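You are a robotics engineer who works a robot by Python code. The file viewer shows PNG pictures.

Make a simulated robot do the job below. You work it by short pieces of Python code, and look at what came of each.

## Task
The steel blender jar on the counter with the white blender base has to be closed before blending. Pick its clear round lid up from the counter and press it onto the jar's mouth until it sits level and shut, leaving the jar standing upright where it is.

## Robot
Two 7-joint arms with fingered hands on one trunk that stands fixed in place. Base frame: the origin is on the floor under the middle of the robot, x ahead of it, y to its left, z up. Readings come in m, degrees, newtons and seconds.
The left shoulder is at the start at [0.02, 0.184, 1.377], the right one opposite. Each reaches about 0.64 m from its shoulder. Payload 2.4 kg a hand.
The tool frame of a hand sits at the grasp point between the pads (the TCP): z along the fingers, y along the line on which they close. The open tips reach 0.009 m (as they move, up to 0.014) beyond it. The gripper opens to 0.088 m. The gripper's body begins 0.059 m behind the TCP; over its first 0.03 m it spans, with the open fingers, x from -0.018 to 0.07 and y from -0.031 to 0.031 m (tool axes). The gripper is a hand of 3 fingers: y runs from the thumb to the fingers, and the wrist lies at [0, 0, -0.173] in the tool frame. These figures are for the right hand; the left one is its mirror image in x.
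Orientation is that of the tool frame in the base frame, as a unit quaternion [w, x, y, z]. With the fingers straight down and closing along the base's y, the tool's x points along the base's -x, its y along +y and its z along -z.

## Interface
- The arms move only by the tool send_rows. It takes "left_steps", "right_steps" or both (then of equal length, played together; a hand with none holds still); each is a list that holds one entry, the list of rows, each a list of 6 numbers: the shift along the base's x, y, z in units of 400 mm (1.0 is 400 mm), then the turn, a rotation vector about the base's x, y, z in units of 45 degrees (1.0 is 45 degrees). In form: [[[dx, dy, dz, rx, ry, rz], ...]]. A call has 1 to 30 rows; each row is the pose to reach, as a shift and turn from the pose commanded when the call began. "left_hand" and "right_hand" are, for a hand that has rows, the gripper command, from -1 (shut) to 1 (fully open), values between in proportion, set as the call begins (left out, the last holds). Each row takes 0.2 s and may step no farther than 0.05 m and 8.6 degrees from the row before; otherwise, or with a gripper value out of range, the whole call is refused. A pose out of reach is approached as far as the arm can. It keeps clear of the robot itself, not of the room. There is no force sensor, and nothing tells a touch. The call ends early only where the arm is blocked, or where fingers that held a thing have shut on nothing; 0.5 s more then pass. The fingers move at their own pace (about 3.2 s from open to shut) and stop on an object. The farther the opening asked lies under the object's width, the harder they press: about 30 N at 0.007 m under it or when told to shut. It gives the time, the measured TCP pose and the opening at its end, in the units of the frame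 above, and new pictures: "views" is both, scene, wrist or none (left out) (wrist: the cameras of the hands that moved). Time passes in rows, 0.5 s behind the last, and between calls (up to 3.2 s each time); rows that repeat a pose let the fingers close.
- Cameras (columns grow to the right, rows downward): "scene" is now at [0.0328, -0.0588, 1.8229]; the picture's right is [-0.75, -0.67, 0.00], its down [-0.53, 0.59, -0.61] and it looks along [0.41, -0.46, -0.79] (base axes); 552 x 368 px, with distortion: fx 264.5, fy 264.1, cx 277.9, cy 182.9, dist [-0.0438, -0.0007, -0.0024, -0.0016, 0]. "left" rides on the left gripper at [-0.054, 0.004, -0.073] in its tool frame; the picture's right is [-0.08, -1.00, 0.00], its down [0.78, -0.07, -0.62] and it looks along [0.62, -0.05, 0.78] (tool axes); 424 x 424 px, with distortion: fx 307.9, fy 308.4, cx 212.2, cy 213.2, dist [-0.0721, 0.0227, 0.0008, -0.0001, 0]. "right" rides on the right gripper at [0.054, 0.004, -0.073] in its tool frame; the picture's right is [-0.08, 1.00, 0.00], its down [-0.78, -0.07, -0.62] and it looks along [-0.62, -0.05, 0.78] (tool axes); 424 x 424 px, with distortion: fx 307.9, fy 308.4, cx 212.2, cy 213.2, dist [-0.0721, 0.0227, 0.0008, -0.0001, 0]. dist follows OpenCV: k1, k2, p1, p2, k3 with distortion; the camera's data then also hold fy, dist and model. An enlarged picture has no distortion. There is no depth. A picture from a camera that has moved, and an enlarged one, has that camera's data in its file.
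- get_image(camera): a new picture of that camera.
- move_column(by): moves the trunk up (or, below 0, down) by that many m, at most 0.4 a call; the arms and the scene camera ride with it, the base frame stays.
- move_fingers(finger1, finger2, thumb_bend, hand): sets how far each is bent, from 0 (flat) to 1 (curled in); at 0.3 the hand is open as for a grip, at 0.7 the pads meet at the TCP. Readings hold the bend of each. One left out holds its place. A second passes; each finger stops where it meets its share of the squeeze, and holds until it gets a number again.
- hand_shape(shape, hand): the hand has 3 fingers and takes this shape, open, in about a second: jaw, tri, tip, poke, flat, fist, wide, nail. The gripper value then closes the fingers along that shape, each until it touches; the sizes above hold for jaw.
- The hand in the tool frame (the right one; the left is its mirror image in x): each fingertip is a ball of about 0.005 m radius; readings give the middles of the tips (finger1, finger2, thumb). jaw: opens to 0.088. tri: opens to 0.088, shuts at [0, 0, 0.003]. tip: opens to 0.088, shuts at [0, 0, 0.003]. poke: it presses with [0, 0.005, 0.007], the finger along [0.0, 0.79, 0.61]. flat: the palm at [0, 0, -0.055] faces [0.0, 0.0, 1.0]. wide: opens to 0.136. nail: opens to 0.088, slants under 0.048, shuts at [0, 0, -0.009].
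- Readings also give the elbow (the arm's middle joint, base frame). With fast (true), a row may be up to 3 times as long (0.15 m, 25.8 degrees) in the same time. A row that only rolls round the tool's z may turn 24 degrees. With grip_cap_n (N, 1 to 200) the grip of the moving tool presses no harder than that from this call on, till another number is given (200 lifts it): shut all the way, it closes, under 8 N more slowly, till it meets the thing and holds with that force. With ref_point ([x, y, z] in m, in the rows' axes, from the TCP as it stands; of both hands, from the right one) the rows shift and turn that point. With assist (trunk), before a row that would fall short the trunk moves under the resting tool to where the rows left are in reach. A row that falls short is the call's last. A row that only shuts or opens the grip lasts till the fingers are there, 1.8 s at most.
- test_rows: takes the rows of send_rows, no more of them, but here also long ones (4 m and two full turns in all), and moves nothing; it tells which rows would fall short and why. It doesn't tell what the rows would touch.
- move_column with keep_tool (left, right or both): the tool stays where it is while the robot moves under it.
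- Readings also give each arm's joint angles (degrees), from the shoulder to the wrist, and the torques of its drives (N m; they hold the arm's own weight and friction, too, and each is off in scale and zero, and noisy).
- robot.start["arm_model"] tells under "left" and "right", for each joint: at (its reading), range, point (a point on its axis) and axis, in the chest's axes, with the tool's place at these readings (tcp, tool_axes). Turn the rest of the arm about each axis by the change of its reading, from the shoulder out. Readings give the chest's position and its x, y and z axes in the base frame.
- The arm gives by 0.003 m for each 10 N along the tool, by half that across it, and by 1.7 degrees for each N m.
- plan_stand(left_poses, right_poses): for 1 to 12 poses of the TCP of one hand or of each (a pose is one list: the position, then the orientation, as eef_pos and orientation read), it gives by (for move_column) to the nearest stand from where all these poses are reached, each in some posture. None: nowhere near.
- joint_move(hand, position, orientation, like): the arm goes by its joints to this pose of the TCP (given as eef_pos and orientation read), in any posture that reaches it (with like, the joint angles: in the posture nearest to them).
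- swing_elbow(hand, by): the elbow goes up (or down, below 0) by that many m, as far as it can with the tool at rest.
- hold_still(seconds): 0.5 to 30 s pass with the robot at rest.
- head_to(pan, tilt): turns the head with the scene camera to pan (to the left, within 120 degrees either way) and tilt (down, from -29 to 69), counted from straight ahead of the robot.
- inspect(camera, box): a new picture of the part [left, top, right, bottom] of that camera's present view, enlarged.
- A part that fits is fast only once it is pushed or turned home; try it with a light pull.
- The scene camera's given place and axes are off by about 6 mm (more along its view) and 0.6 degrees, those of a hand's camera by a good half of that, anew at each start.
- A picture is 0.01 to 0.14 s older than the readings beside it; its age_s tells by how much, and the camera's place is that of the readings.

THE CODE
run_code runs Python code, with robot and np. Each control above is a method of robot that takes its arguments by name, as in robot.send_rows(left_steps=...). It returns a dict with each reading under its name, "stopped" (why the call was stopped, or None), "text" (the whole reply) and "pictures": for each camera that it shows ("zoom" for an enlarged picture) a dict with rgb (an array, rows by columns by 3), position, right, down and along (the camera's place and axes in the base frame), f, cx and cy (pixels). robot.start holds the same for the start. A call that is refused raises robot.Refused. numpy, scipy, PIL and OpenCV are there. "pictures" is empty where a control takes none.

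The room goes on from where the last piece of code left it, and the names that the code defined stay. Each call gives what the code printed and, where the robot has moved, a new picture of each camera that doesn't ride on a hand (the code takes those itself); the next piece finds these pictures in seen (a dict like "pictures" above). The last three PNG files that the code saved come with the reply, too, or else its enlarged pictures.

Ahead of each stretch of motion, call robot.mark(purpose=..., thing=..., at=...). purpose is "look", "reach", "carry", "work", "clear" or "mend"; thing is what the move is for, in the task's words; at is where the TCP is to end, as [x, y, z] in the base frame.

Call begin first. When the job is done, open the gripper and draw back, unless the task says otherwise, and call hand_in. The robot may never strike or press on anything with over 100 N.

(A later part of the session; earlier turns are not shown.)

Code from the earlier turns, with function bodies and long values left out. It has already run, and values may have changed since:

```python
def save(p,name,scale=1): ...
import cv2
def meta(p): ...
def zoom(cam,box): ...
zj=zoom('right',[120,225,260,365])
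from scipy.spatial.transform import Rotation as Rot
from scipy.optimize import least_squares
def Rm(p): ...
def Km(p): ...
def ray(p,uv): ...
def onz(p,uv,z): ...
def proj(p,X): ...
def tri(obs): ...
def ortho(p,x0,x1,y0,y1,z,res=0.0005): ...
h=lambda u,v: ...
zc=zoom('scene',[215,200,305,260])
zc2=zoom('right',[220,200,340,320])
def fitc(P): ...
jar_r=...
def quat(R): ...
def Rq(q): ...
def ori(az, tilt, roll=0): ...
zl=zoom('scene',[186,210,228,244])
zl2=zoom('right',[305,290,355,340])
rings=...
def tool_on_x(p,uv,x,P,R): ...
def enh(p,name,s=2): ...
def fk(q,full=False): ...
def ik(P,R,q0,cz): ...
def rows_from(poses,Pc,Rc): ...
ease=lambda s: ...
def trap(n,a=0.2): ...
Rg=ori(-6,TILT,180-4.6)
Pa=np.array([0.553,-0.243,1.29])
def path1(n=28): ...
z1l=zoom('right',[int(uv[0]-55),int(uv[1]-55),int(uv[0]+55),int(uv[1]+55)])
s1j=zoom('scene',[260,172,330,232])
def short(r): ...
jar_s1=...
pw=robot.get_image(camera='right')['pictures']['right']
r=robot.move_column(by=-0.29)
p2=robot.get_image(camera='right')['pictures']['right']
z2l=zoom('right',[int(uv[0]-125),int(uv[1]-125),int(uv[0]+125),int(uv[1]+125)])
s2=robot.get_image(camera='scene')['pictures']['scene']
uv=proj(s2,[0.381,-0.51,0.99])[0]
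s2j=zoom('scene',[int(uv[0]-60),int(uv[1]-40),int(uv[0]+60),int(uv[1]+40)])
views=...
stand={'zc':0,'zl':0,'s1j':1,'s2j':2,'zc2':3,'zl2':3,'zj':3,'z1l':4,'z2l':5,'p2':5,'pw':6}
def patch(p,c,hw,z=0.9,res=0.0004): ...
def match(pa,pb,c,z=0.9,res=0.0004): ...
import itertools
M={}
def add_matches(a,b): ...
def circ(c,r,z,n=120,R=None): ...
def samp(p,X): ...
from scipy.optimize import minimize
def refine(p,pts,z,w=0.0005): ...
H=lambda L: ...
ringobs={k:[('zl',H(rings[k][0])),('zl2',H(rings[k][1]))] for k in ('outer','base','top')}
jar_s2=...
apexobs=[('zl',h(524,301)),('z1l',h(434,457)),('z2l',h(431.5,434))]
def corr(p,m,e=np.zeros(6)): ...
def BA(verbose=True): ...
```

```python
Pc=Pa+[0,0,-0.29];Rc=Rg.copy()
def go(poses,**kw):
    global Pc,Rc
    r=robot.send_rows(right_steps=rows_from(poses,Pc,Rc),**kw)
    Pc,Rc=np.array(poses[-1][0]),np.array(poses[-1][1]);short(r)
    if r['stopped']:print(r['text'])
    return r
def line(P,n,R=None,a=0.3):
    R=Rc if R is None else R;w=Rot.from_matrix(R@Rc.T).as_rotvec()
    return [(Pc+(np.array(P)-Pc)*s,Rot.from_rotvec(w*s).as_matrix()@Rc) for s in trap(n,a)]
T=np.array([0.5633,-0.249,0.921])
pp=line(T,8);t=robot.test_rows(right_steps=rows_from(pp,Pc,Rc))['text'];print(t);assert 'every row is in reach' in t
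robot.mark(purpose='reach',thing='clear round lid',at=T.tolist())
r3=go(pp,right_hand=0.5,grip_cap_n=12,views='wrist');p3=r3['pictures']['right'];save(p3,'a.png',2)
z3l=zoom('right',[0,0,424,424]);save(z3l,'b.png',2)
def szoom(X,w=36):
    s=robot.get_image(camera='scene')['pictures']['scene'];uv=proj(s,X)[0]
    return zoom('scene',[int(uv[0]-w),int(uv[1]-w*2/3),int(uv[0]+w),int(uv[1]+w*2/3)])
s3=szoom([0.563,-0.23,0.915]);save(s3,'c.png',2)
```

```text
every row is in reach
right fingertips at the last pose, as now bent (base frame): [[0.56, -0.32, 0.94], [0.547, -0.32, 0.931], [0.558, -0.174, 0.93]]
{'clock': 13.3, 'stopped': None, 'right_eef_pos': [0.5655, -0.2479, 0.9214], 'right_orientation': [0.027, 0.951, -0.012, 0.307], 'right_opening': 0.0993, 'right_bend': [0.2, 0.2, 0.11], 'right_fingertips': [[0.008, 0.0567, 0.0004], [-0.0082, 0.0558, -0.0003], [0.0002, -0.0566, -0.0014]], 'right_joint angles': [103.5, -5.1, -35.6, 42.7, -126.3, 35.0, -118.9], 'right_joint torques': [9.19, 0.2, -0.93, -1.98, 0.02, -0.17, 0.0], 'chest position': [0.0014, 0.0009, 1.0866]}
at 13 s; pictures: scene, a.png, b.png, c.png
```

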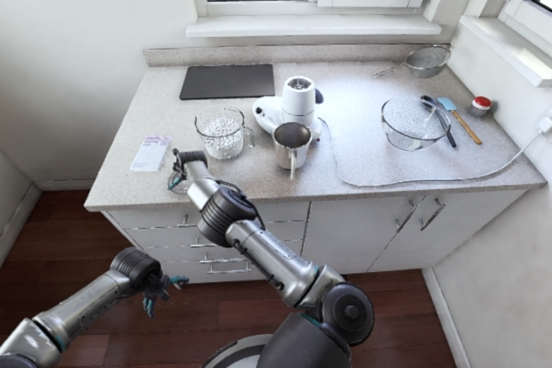

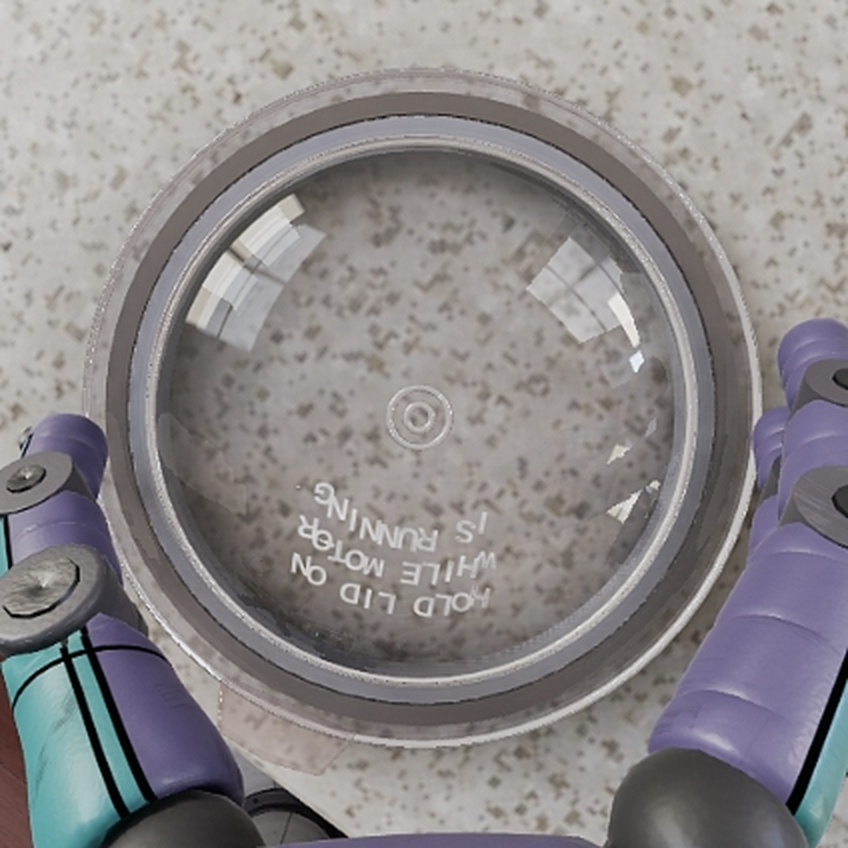

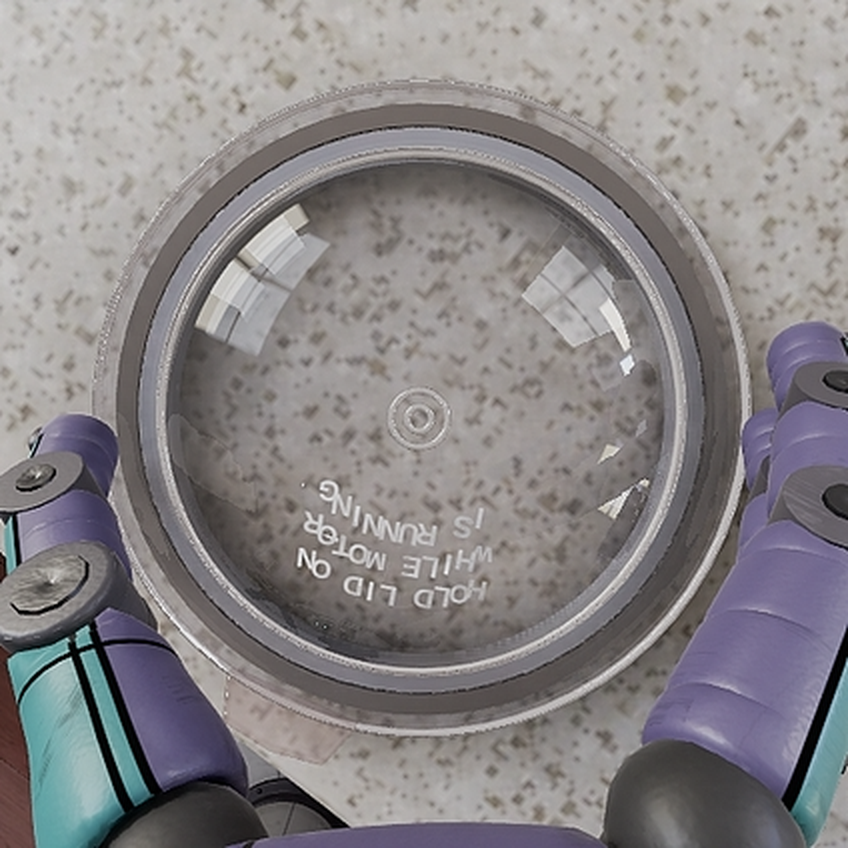

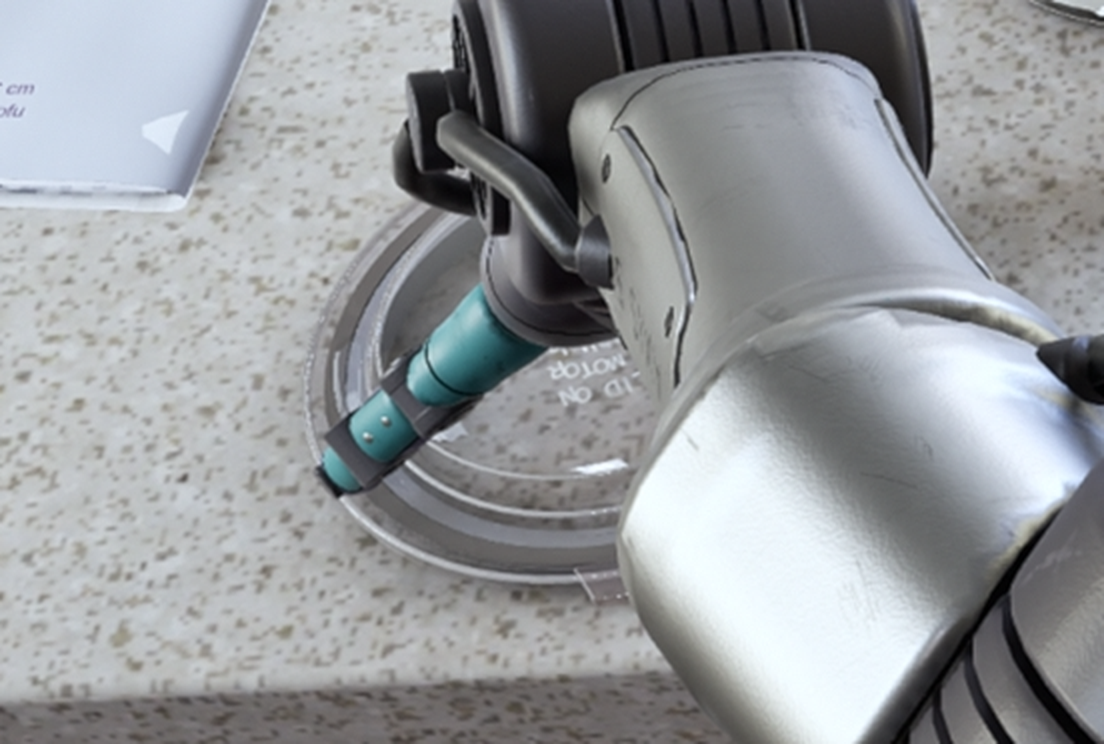

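```python
views['z3l']=(z3l,'r');stand['z3l']=7;views['s3']=(s3,'s');stand['s3']=2
for a in ('z3l','s3'):
    for b in views:
        if stand[a]!=stand[b] and (b,a) not in M: add_matches(a,b)
ringobs['outer'].append(('z3l',refine(z3l,H([(96,408),(421,81),(748,408),(421,733)]),0.9075,0.0004)))
ringobs['top'].append(('z3l',refine(z3l,H([(168,412),(420,160),(672,412),(420,665)]),0.918,0.0004)))
ringobs['outer'].append(('s3',H([(306,400),(325,290),(380,228),(360,522),(440,566),(540,583)])))
ringobs['base'].append(('s3',H([(365,370),(380,295),(430,243),(440,488),(500,508),(560,515),(615,508)])))
ringobs['top'].append(('s3',H([(440,453),(500,473),(560,478),(615,470)])))
apexobs.append(('z3l',h(419,418)))
mnt,ee,g=BA()
V={k:corr(p,mnt[c],ee[stand[k]]) for k,(p,c) in views.items()}
print('nail',tri([(V['s3'],h(328,482)),(V['z3l'],h(35,437))]))
P3=np.array(r3['right_eef_pos']);R3=Rq(r3['right_orientation'])
tips=P3+np.array(r3['right_fingertips'])@R3.T;print(tips.round(4))
print(proj(V['s3'],tips)*2,proj(V['z3l'],tips+ee[7,:3])*2)
print('cam in tool',R3.T@(z3l['position']-P3),R3.T@(p3['position']-P3))
```

```text
z3l z1l 5 [0.     0.0001]
z3l p2 5 [-0.0011 -0.    ]
z3l pw 5 [0.0003 0.0008]
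s3 zc 3 [-0.0008  0.0019]
s3 zl 3 [-0.0013  0.0019]
s3 pw 8 [-0.0084 -0.0011]
[ 562.  -246.8   58.9] [ 561.88 -246.71   59.03] -15.7
[ 562.  -246.6   41.1] [ 562.09 -246.61   40.9 ] -19.4
rms 0.8615131945157978
{'s': array([-0.0015,  0.0042,  0.006 ,  0.0027,  0.0052,  0.0017,  0.006 ]), 'r': array([ 0.0018, -0.0007, -0.004 ,  0.0021,  0.0011, -0.0024,  0.0114])} [0.001  0.0015 0.004  0.0013 0.0014 0.0027 0.0043]
[[ 0.0001 -0.     -0.0004  0.0003  0.0004 -0.0002]
 [-0.0001 -0.0002 -0.0002  0.0004  0.0002  0.0001]
 [ 0.0001  0.0003  0.0006 -0.0009 -0.0007 -0.    ]
 [ 0.0002  0.     -0.002  -0.0003 -0.0004  0.0005]
 [-0.0005 -0.0006  0.0003  0.0013 -0.0008  0.0006]
 [ 0.0014  0.0006  0.0008 -0.001   0.0014 -0.0003]
 [-0.0006 -0.0002  0.0003 -0.0007 -0.0005 -0.0006]
 [ 0.      0.0001 -0.0004  0.0004 -0.0004  0.0001]]
zt 0.9025 0.004
lx 0.5629 0.0015
ly -0.2486 0.0009
ro 0.0585 0.0003
zo 0.9106 0.004
rb 0.0458 0.0002
zb 0.9132 0.004
rt 0.0422 0.0002
ztop 0.9188 0.0041
zapex 0.9302 0.0041
jx 0.3786 0.0015
jy -0.5099 0.0009
jr 0.0561 0.0003
jz 1.023 0.0041
nail (array([ 0.56550148, -0.18739647,  0.92145361]), [0.0013252878242537944, 0.001325287824253896])
[[ 0.57   -0.3046  0.9282]
 [ 0.5565 -0.3035  0.9193]
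 [ 0.5671 -0.1913  0.9202]]
[[797.48124943  96.54570409]
 [845.97968652 162.83916546]
 [335.27256971 467.07144744]] [[786.96904504 330.60386446]
 [754.19640832 419.64878499]
 [ 70.63771234 428.09932274]]
cam in tool [ 0.05276218  0.00436994 -0.07475765] [ 0.05276218  0.00436994 -0.07475765]
at 13 s; pictures: none, as the robot has not moved
```

```python
r4=robot.move_fingers(finger2=0.36,thumb_bend=0.36,hand='right');short(r4);print(r4['text'][-400:])
z4=zoom('right',[0,0,424,424]);save(z4,'b.png',2)
s4=szoom([0.563,-0.23,0.915]);save(s4,'c.png',2)
```

```text
{'clock': 14.5, 'stopped': None, 'right_eef_pos': [0.5656, -0.2479, 0.9217], 'right_orientation': [0.027, 0.951, -0.012, 0.307], 'right_opening': 0.0906, 'right_bend': [0.21, 0.35, 0.32], 'right_fingertips': [[0.008, 0.0567, 0.0004], [-0.0081, 0.0442, 0.0031], [0.0007, -0.0488, 0.0016]], 'right_joint angles': [103.5, -5.1, -35.6, 42.8, -126.3, 35.0, -118.9], 'right_joint torques': [8.69, 0.17, -0.92, -2.16, 0.02, -0.11, 0.03], 'chest position': [0.0014, 0.0008, 1.0866]}
.0031], [0.0007, -0.0488, 0.0016]]
right_joint angles: [103.5, -5.1, -35.6, 42.8, -126.3, 35.0, -118.9]
right_joint torques: [8.69, 0.17, -0.92, -2.16, 0.02, -0.11, 0.03]
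right_elbow: [0.2584, -0.178, 1.1229]
trunk travel left (down, up): [-0.3, 0.53]
chest position: [0.0014, 0.0008, 1.0866]
chest axes: [[1.0, 0.0, -0.0003], [0.0, 1.0, 0.0001], [0.0003, -0.0001, 1.0]]
head pan, tilt: [-48.2, 52.2]
at 14 s; pictures: scene, b.png, c.png
```

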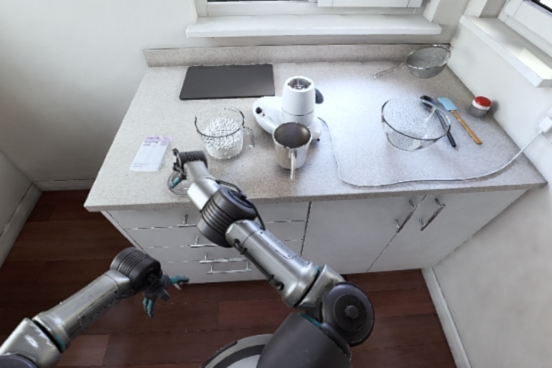

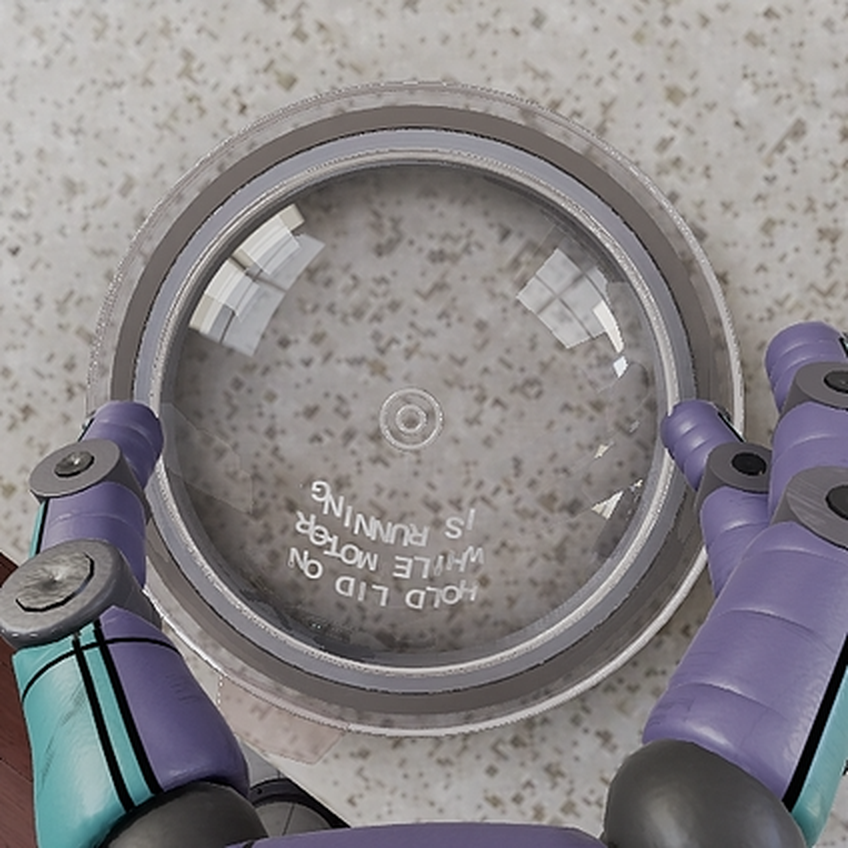

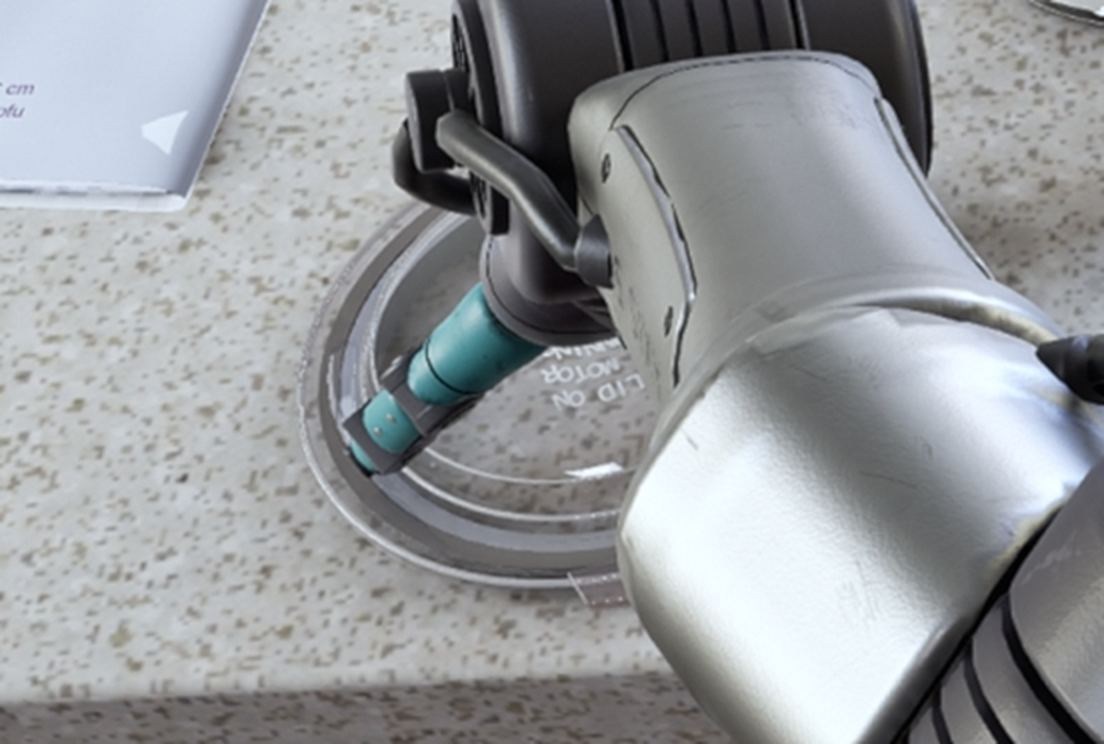

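```python
robot.mark(purpose='carry',thing='clear round lid',at=[0.38,-0.511,1.04])
r5=go(line(Pc+[0,0,0.02],4))
z5=zoom('right',[0,0,424,424]);save(z5,'b.png',2)
s5=szoom([0.563,-0.23,0.915]);save(s5,'c.png',2)
```

```text
{'clock': 15.8, 'stopped': None, 'right_eef_pos': [0.563, -0.2486, 0.9411], 'right_orientation': [0.027, 0.951, -0.012, 0.307], 'right_opening': 0.0848, 'right_bend': [0.21, 0.37, 0.35], 'right_fingertips': [[0.008, 0.0567, 0.0004], [-0.0079, 0.0419, 0.0043], [-0.0005, -0.0429, 0.0019]], 'right_joint angles': [106.5, -5.7, -36.1, 44.4, -126.5, 36.8, -118.9], 'right_joint torques': [8.27, 0.63, -1.28, -2.38, -0.04, -0.09, 0.06], 'chest position': [0.0014, 0.0008, 1.0866]}
at 16 s; pictures: scene, b.png, c.png
```

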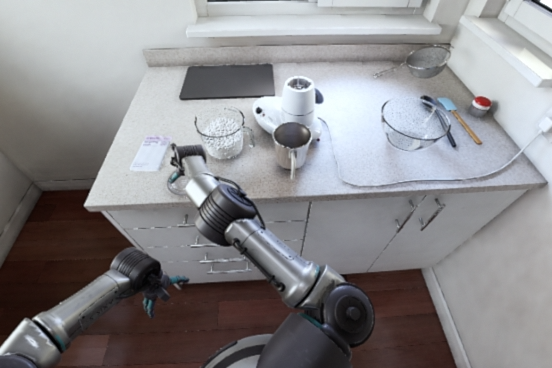

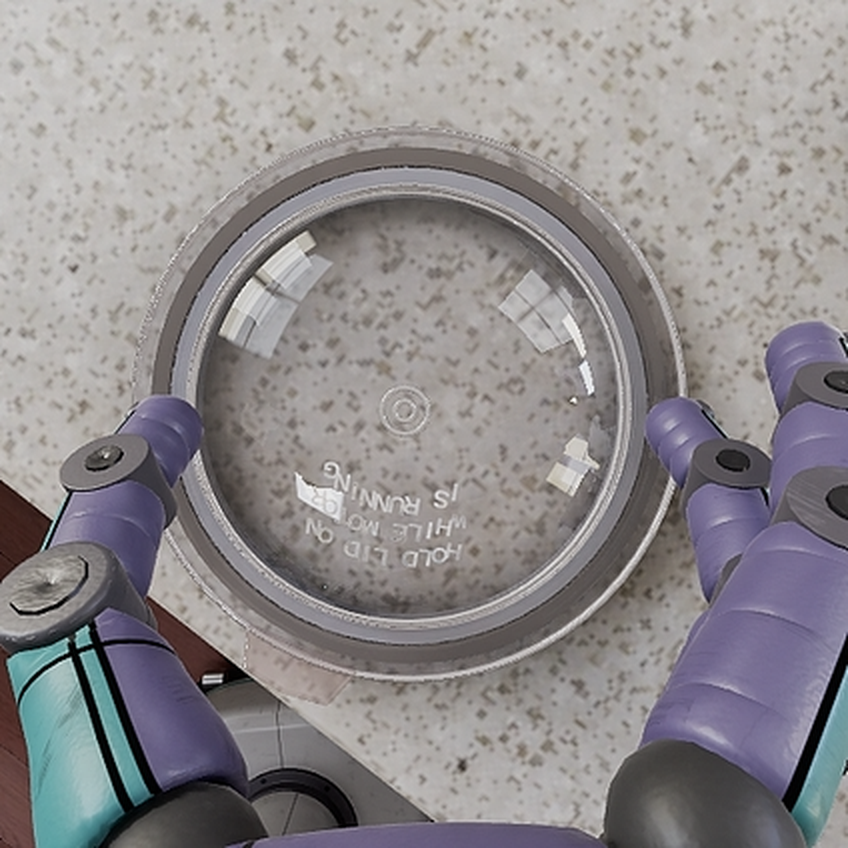

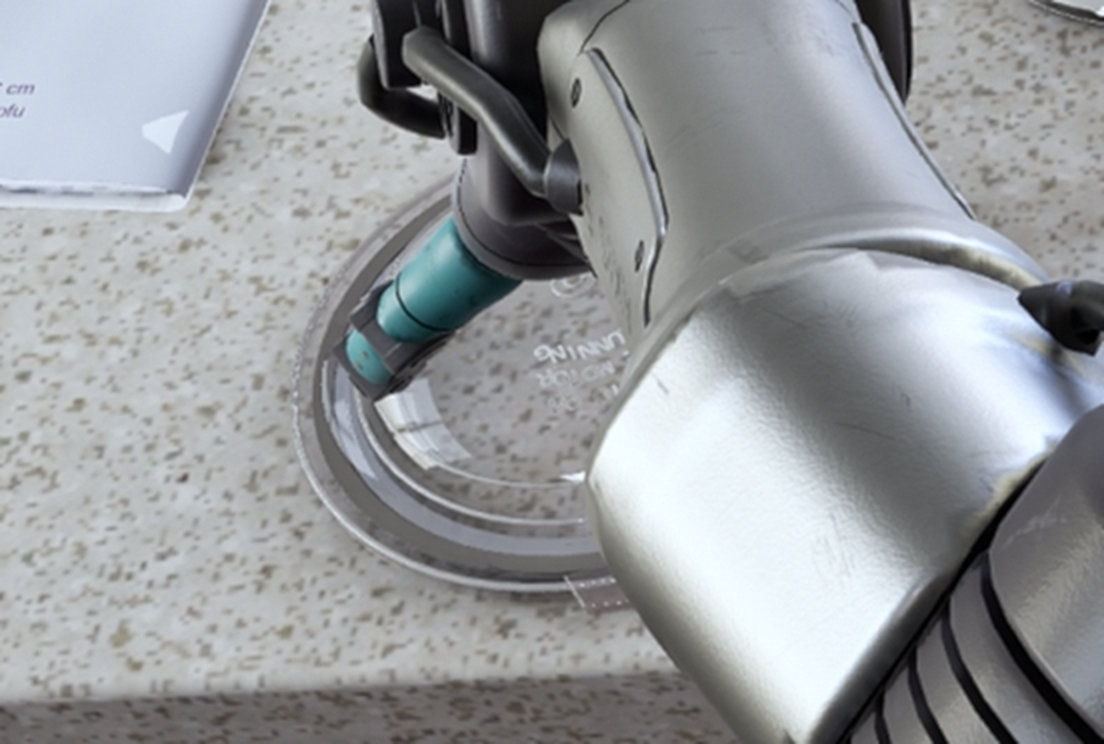

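```python
for zz,uv in ((z3l,(419,418)),(z4,(411,419)),(z5,(405,410))):
    print(onz(zz,h(*uv),0.927).round(4),onz(corr(zz,mnt['r']),h(*uv),0.930).round(4))
robot.mark(purpose='mend',thing='clear round lid',at=[0.5625,-0.2465,0.916])
r=robot.move_fingers(finger2=0.22,thumb_bend=0.2,hand='right');short(r)
Rg2=Rot.from_rotvec(np.radians(-0.6)*np.array([np.cos(np.radians(-6)),np.sin(np.radians(-6)),0])).as_matrix()@Rg
print((np.array(r['right_fingertips'])@Rg2.T).round(4))
z6=zoom('right',[0,0,424,424]);save(z6,'b.png',2)
```

```text
[[ 0.5621 -0.2467  0.927 ]] [[ 0.5629 -0.2487  0.93  ]]
[[ 0.5623 -0.2455  0.927 ]] [[ 0.5631 -0.2475  0.93  ]]
[[ 0.5639 -0.2444  0.927 ]] [[ 0.5647 -0.2464  0.93  ]]
{'clock': 17.0, 'stopped': None, 'right_eef_pos': [0.563, -0.2488, 0.9409], 'right_orientation': [0.027, 0.951, -0.012, 0.307], 'right_opening': 0.0985, 'right_bend': [0.21, 0.23, 0.18], 'right_fingertips': [[0.008, 0.0567, 0.0004], [-0.0084, 0.0539, 0.0013], [0.0005, -0.0575, -0.0012]], 'right_joint angles': [106.5, -5.7, -36.1, 44.4, -126.5, 36.8, -118.9], 'right_joint torques': [8.74, 0.2, -1.06, -2.12, 0.01, -0.16, 0.02], 'chest position': [0.0014, 0.0008, 1.0866]}
[[ 0.0045 -0.0566  0.0076]
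 [-0.0082 -0.0539 -0.0029]
 [ 0.002   0.0574 -0.002 ]]
at 17 s; pictures: scene, b.png
```

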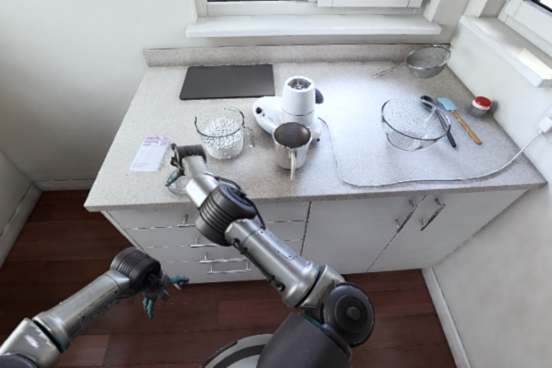

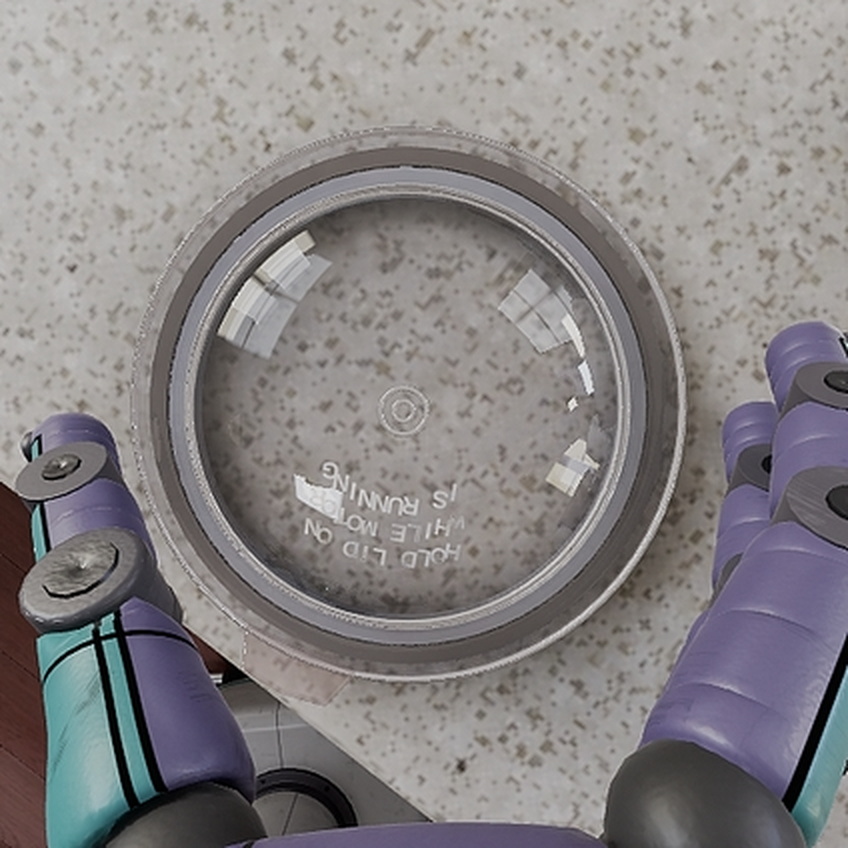

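```python
r7=go(line([0.5668,-0.2463,0.916],5,Rg2))
z7=zoom('right',[0,0,424,424]);save(z7,'b.png',2)
s7=szoom([0.563,-0.23,0.915]);save(s7,'c.png',2)
```

```text
{'clock': 18.5, 'stopped': None, 'right_eef_pos': [0.5684, -0.2463, 0.9175], 'right_orientation': [0.031, 0.951, -0.011, 0.306], 'right_opening': 0.099, 'right_bend': [0.21, 0.22, 0.2], 'right_fingertips': [[0.008, 0.0567, 0.0004], [-0.0085, 0.0551, 0.0011], [0.0, -0.058, -0.0008]], 'right_joint angles': [101.1, -5.1, -37.4, 39.1, -126.8, 35.9, -116.3], 'right_joint torques': [7.17, 0.63, -0.98, -1.74, -0.14, 0.09, 0.02], 'chest position': [0.0012, 0.0009, 1.0867]}
at 18 s; pictures: scene, b.png, c.png
```

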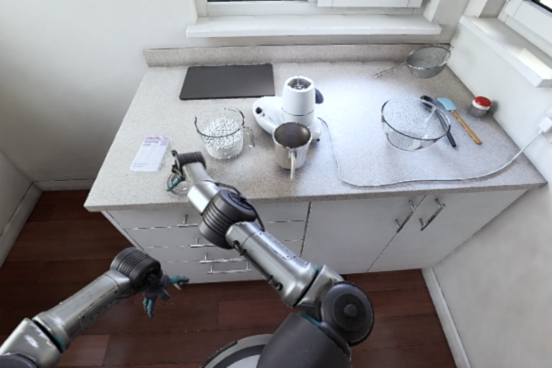

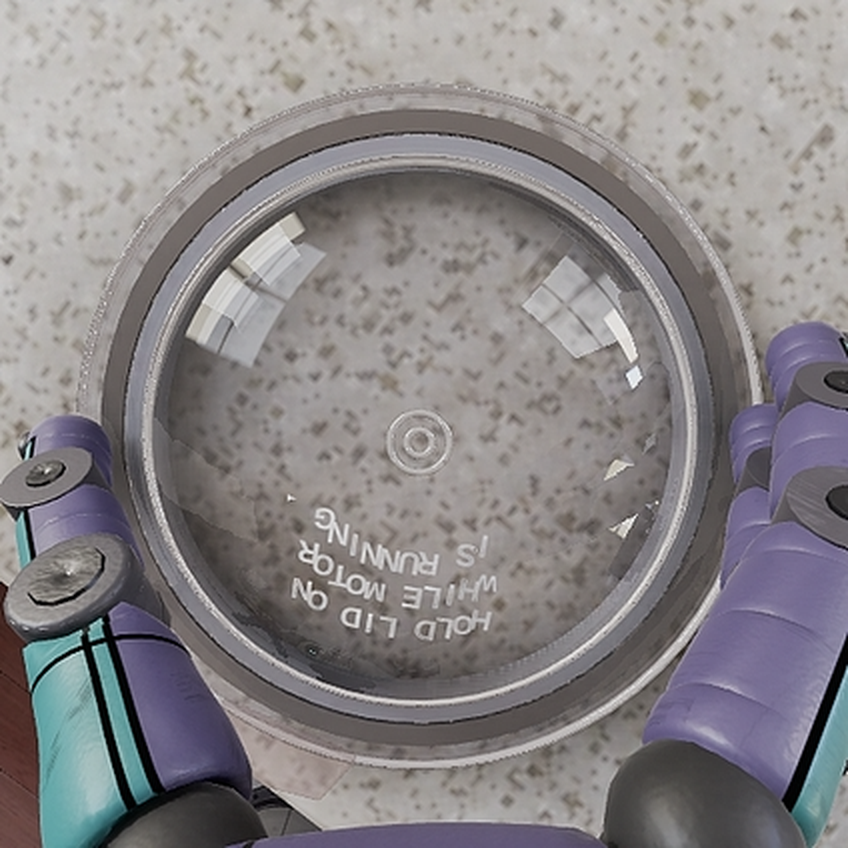

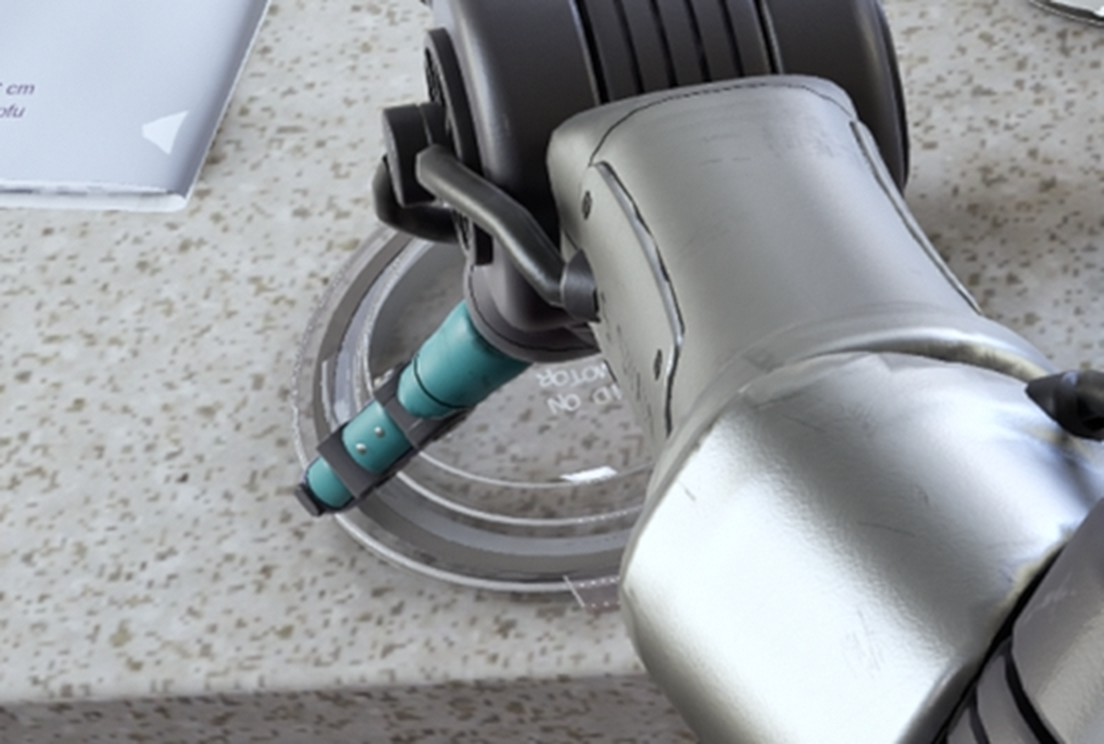

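```python
r8=robot.move_fingers(finger2=0.42,thumb_bend=0.42,hand='right');short(r8)
z8=zoom('right',[0,0,424,424]);save(z8,'b.png',2)
s8=szoom([0.563,-0.23,0.915]);save(s8,'c.png',2)
```

```text
{'clock': 19.4, 'stopped': None, 'right_eef_pos': [0.5683, -0.246, 0.9175], 'right_orientation': [0.031, 0.952, -0.01, 0.306], 'right_opening': 0.0978, 'right_bend': [0.21, 0.24, 0.1], 'right_fingertips': [[0.008, 0.0567, 0.0004], [-0.0078, 0.0536, 0.001], [-0.0002, -0.0561, -0.001]], 'right_joint angles': [101.1, -5.1, -37.4, 39.1, -126.8, 35.9, -116.2], 'right_joint torques': [7.1, 1.03, -0.85, -1.53, -0.15, 0.02, -0.03], 'chest position': [0.0012, 0.001, 1.0866]}
at 19 s; pictures: scene, b.png, c.png
```

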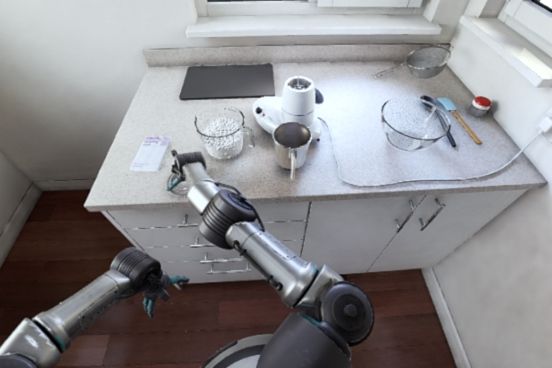

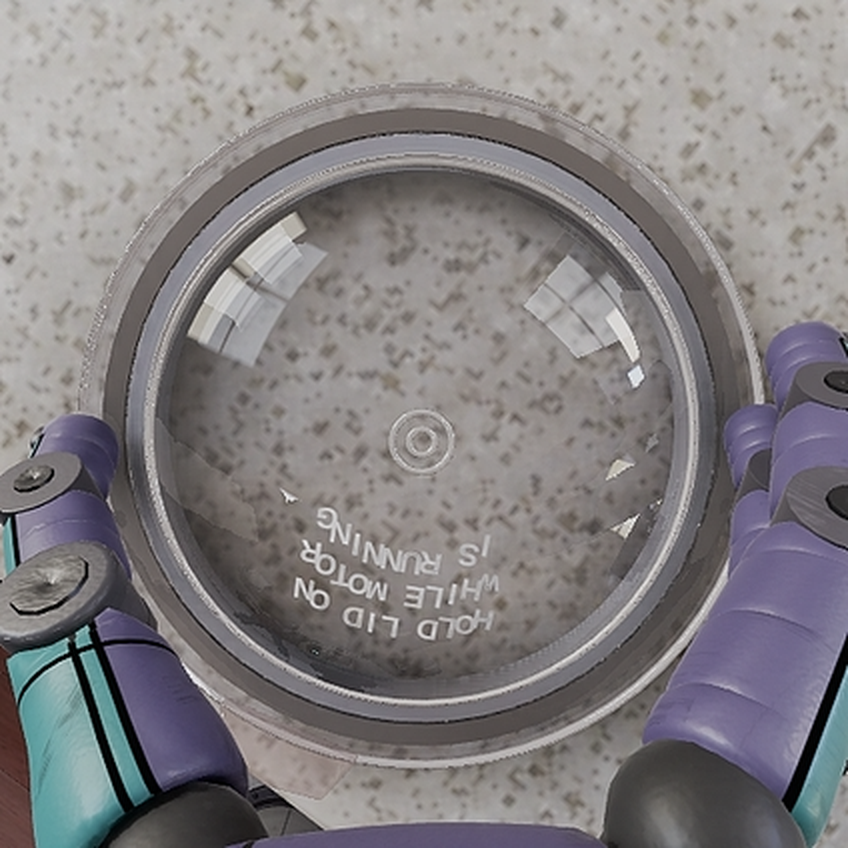

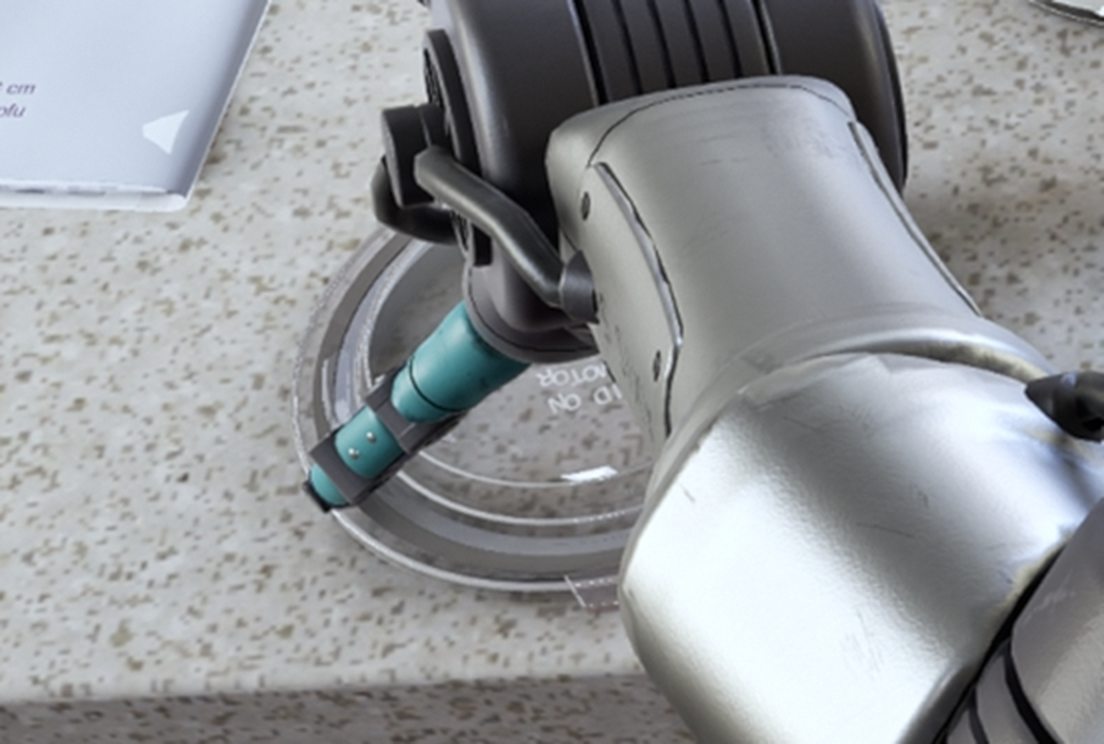

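```python
r9=go(line(Pc+[0,0,0.002],4))
z9=zoom('right',[0,0,424,424]);save(z9,'b.png',2)
```

```text
{'clock': 20.7, 'stopped': None, 'right_eef_pos': [0.5671, -0.2464, 0.919], 'right_orientation': [0.031, 0.952, -0.01, 0.306], 'right_opening': 0.0962, 'right_bend': [0.21, 0.24, 0.09], 'right_fingertips': [[0.008, 0.0567, 0.0004], [-0.0078, 0.0536, 0.001], [0.0003, -0.0555, -0.0008]], 'right_joint angles': [101.7, -5.2, -37.1, 40.2, -126.6, 35.6, -116.9], 'right_joint torques': [8.6, 0.43, -1.1, -1.69, -0.1, -0.14, -0.03], 'chest position': [0.0013, 0.001, 1.0866]}
at 21 s; pictures: scene, b.png
```

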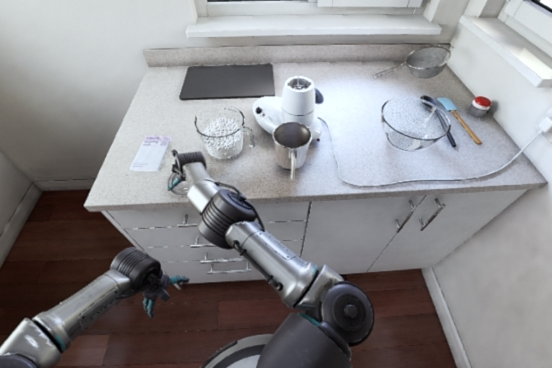

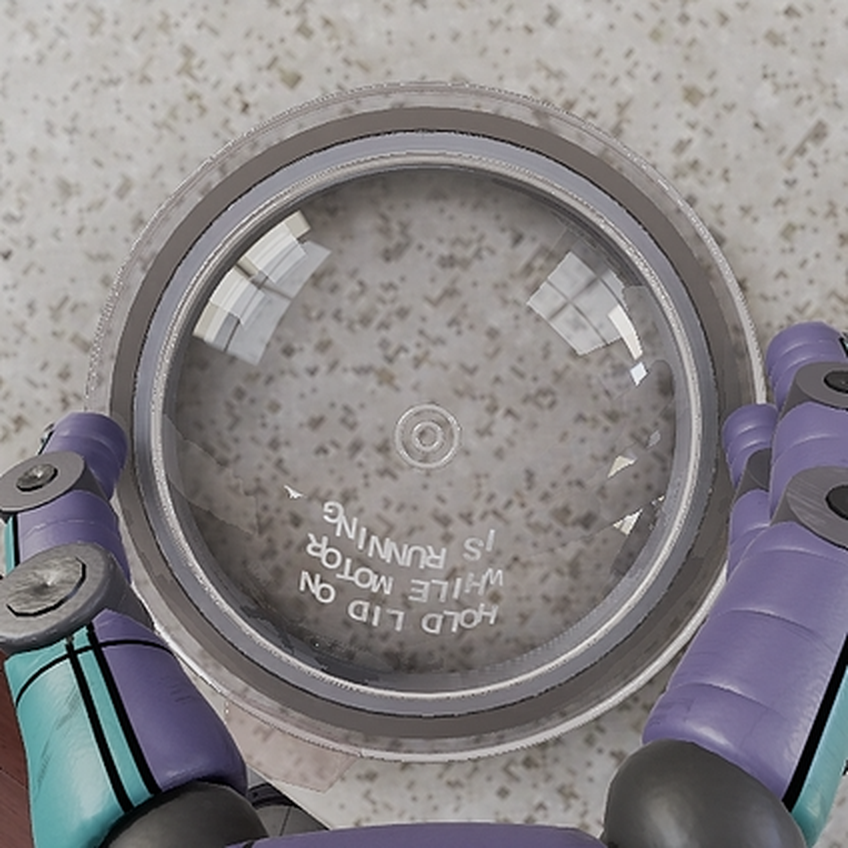

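```python
r10=robot.move_fingers(finger2=0.45,thumb_bend=0.45,hand='right');short(r10)
z10=zoom('right',[0,0,424,424]);save(z10,'b.png',2)
s10=szoom([0.563,-0.23,0.915]);save(s10,'c.png',2)
```

```text
{'clock': 21.9, 'stopped': None, 'right_eef_pos': [0.5671, -0.2464, 0.9194], 'right_orientation': [0.033, 0.951, -0.01, 0.306], 'right_opening': 0.1043, 'right_bend': [0.21, 0.28, 0.2], 'right_fingertips': [[0.008, 0.0567, 0.0004], [-0.0074, 0.0513, 0.002], [-0.0011, -0.0634, -0.0053]], 'right_joint angles': [101.7, -5.4, -37.3, 40.2, -126.7, 35.6, -116.8], 'right_joint torques': [8.02, -0.28, -0.87, -1.89, 0.05, -0.06, 0.06], 'chest position': [0.0012, 0.0008, 1.0866]}
at 22 s; pictures: scene, b.png, c.png
```

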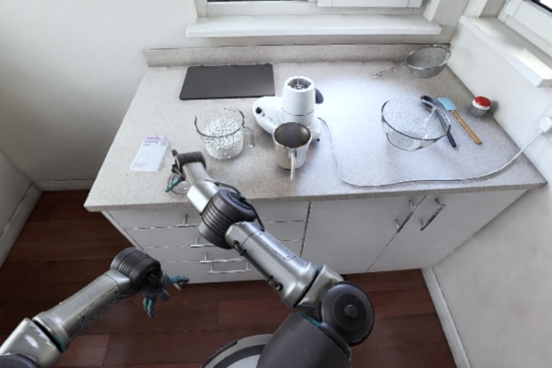

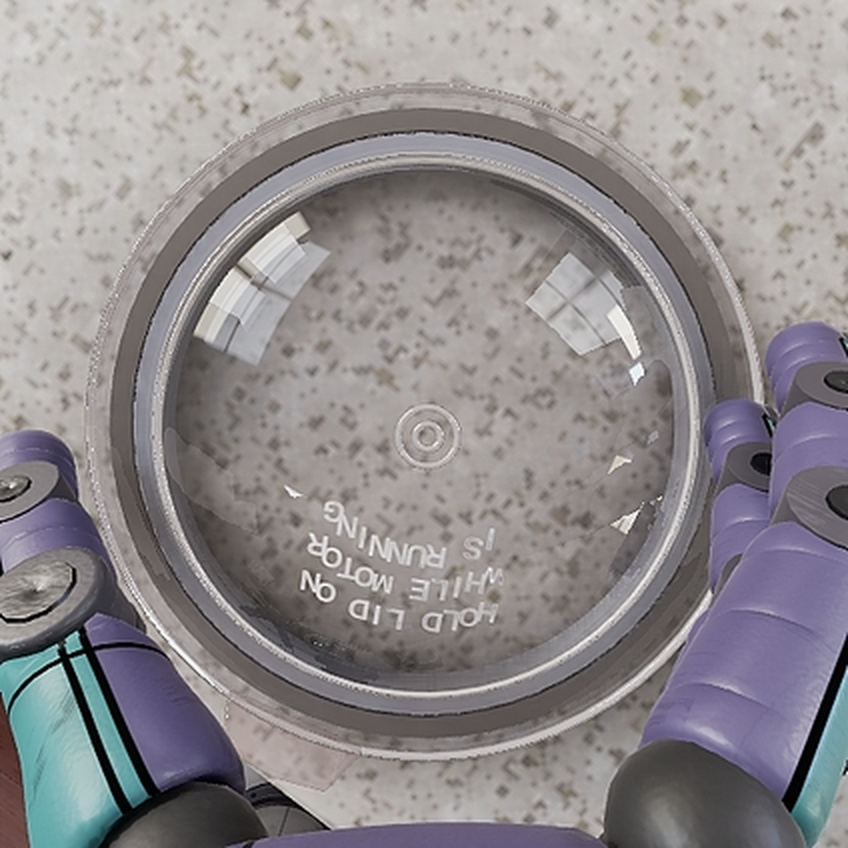

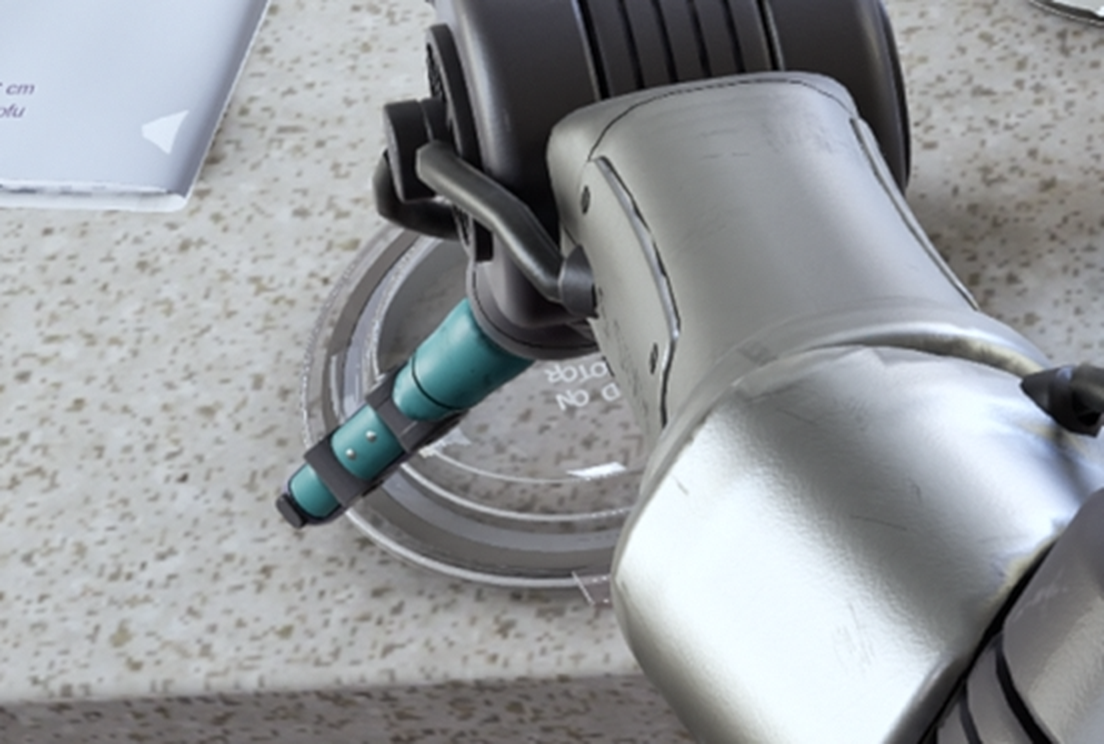

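```python
print(r10['right_shape'])
r11=go(line(Pc+[0,0,0.0005],2)+[(Pc+[0,0,0.0005],Rc)]*6,right_hand=0.10,grip_cap_n=8)
z11=zoom('right',[0,0,424,424]);save(z11,'b.png',2)
s11=szoom([0.563,-0.23,0.915]);save(s11,'c.png',2)
```

```text
fingers
{'clock': 24.7, 'stopped': None, 'right_eef_pos': [0.5658, -0.2456, 0.9197], 'right_orientation': [0.034, 0.951, -0.01, 0.307], 'right_opening': 0.083, 'right_bend': [0.38, 0.32, 0.3], 'right_fingertips': [[0.0075, 0.0413, 0.0032], [-0.0074, 0.0467, 0.0035], [-0.0001, -0.0528, 0.0008]], 'right_joint angles': [102.1, -5.7, -37.1, 41.1, -126.6, 35.3, -117.1], 'right_joint torques': [7.07, 0.36, -0.53, -1.39, 0.05, 0.09, 0.09], 'chest position': [0.001, 0.001, 1.0866]}
at 25 s; pictures: scene, b.png, c.png
```

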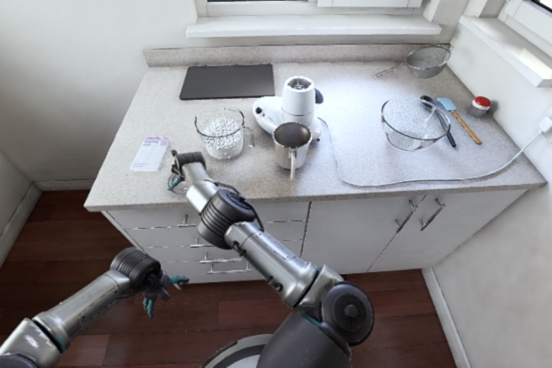

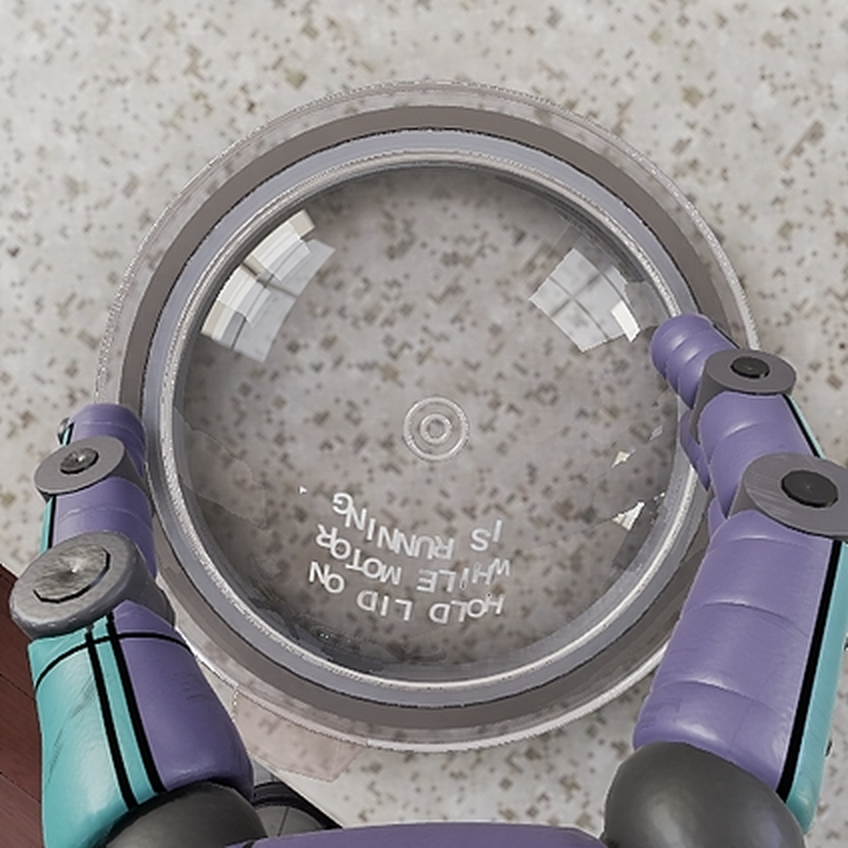

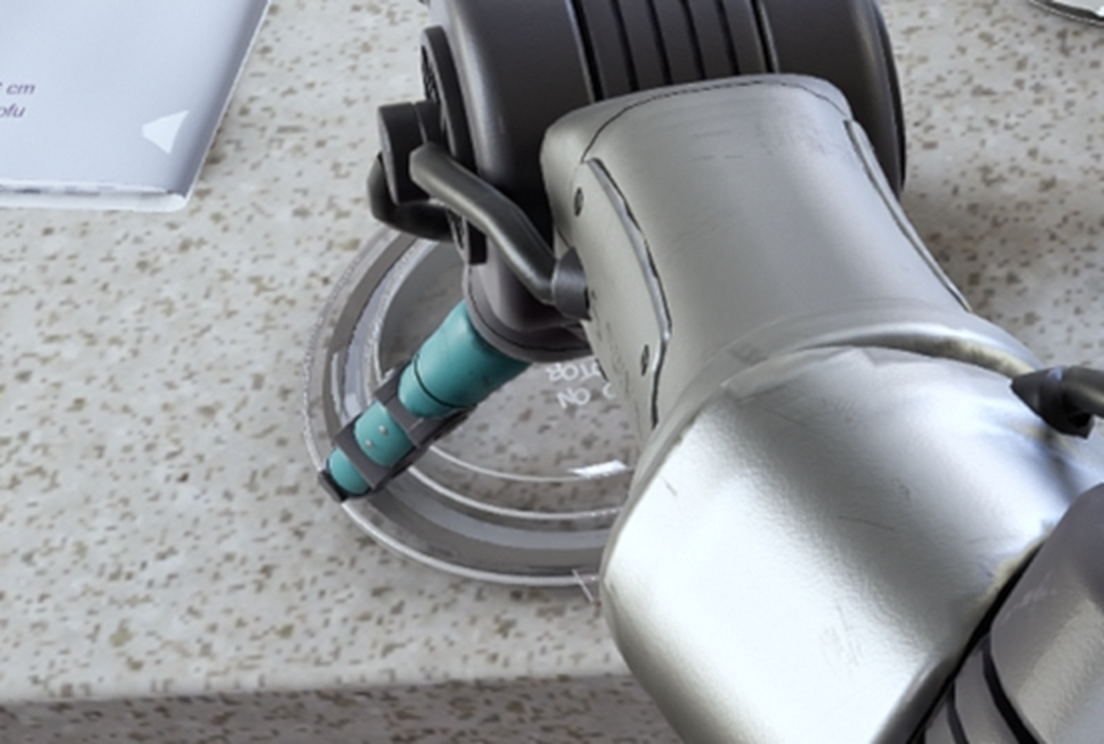

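```python
print(r11['right_shape'])
fw=np.array([np.cos(np.radians(-6)),np.sin(np.radians(-6)),0])
Rg3=Rot.from_rotvec(np.radians(1.0)*fw).as_matrix()@Rc
T=Pc+[0.0005,0,0.001]
r12=go(line(T,2,Rg3)+[(T,Rg3)]*3,right_hand=0.04,grip_cap_n=12)
z12=zoom('right',[0,0,424,424]);save(z12,'b.png',2)
s12=szoom([0.563,-0.23,0.915]);save(s12,'c.png',2)
```

```text
wide
{'clock': 25.8, 'stopped': None, 'right_eef_pos': [0.5674, -0.2446, 0.9208], 'right_orientation': [0.029, 0.951, -0.013, 0.306], 'right_opening': 0.0818, 'right_bend': [0.39, 0.32, 0.31], 'right_fingertips': [[0.008, 0.0387, 0.0037], [-0.0074, 0.0467, 0.0035], [-0.0002, -0.0518, 0.0021]], 'right_joint angles': [101.8, -5.2, -37.2, 39.8, -126.5, 36.1, -116.5], 'right_joint torques': [7.53, 0.22, -0.61, -1.61, 0.1, 0.03, 0.08], 'chest position': [0.0011, 0.001, 1.0866]}
at 26 s; pictures: scene, b.png, c.png
```

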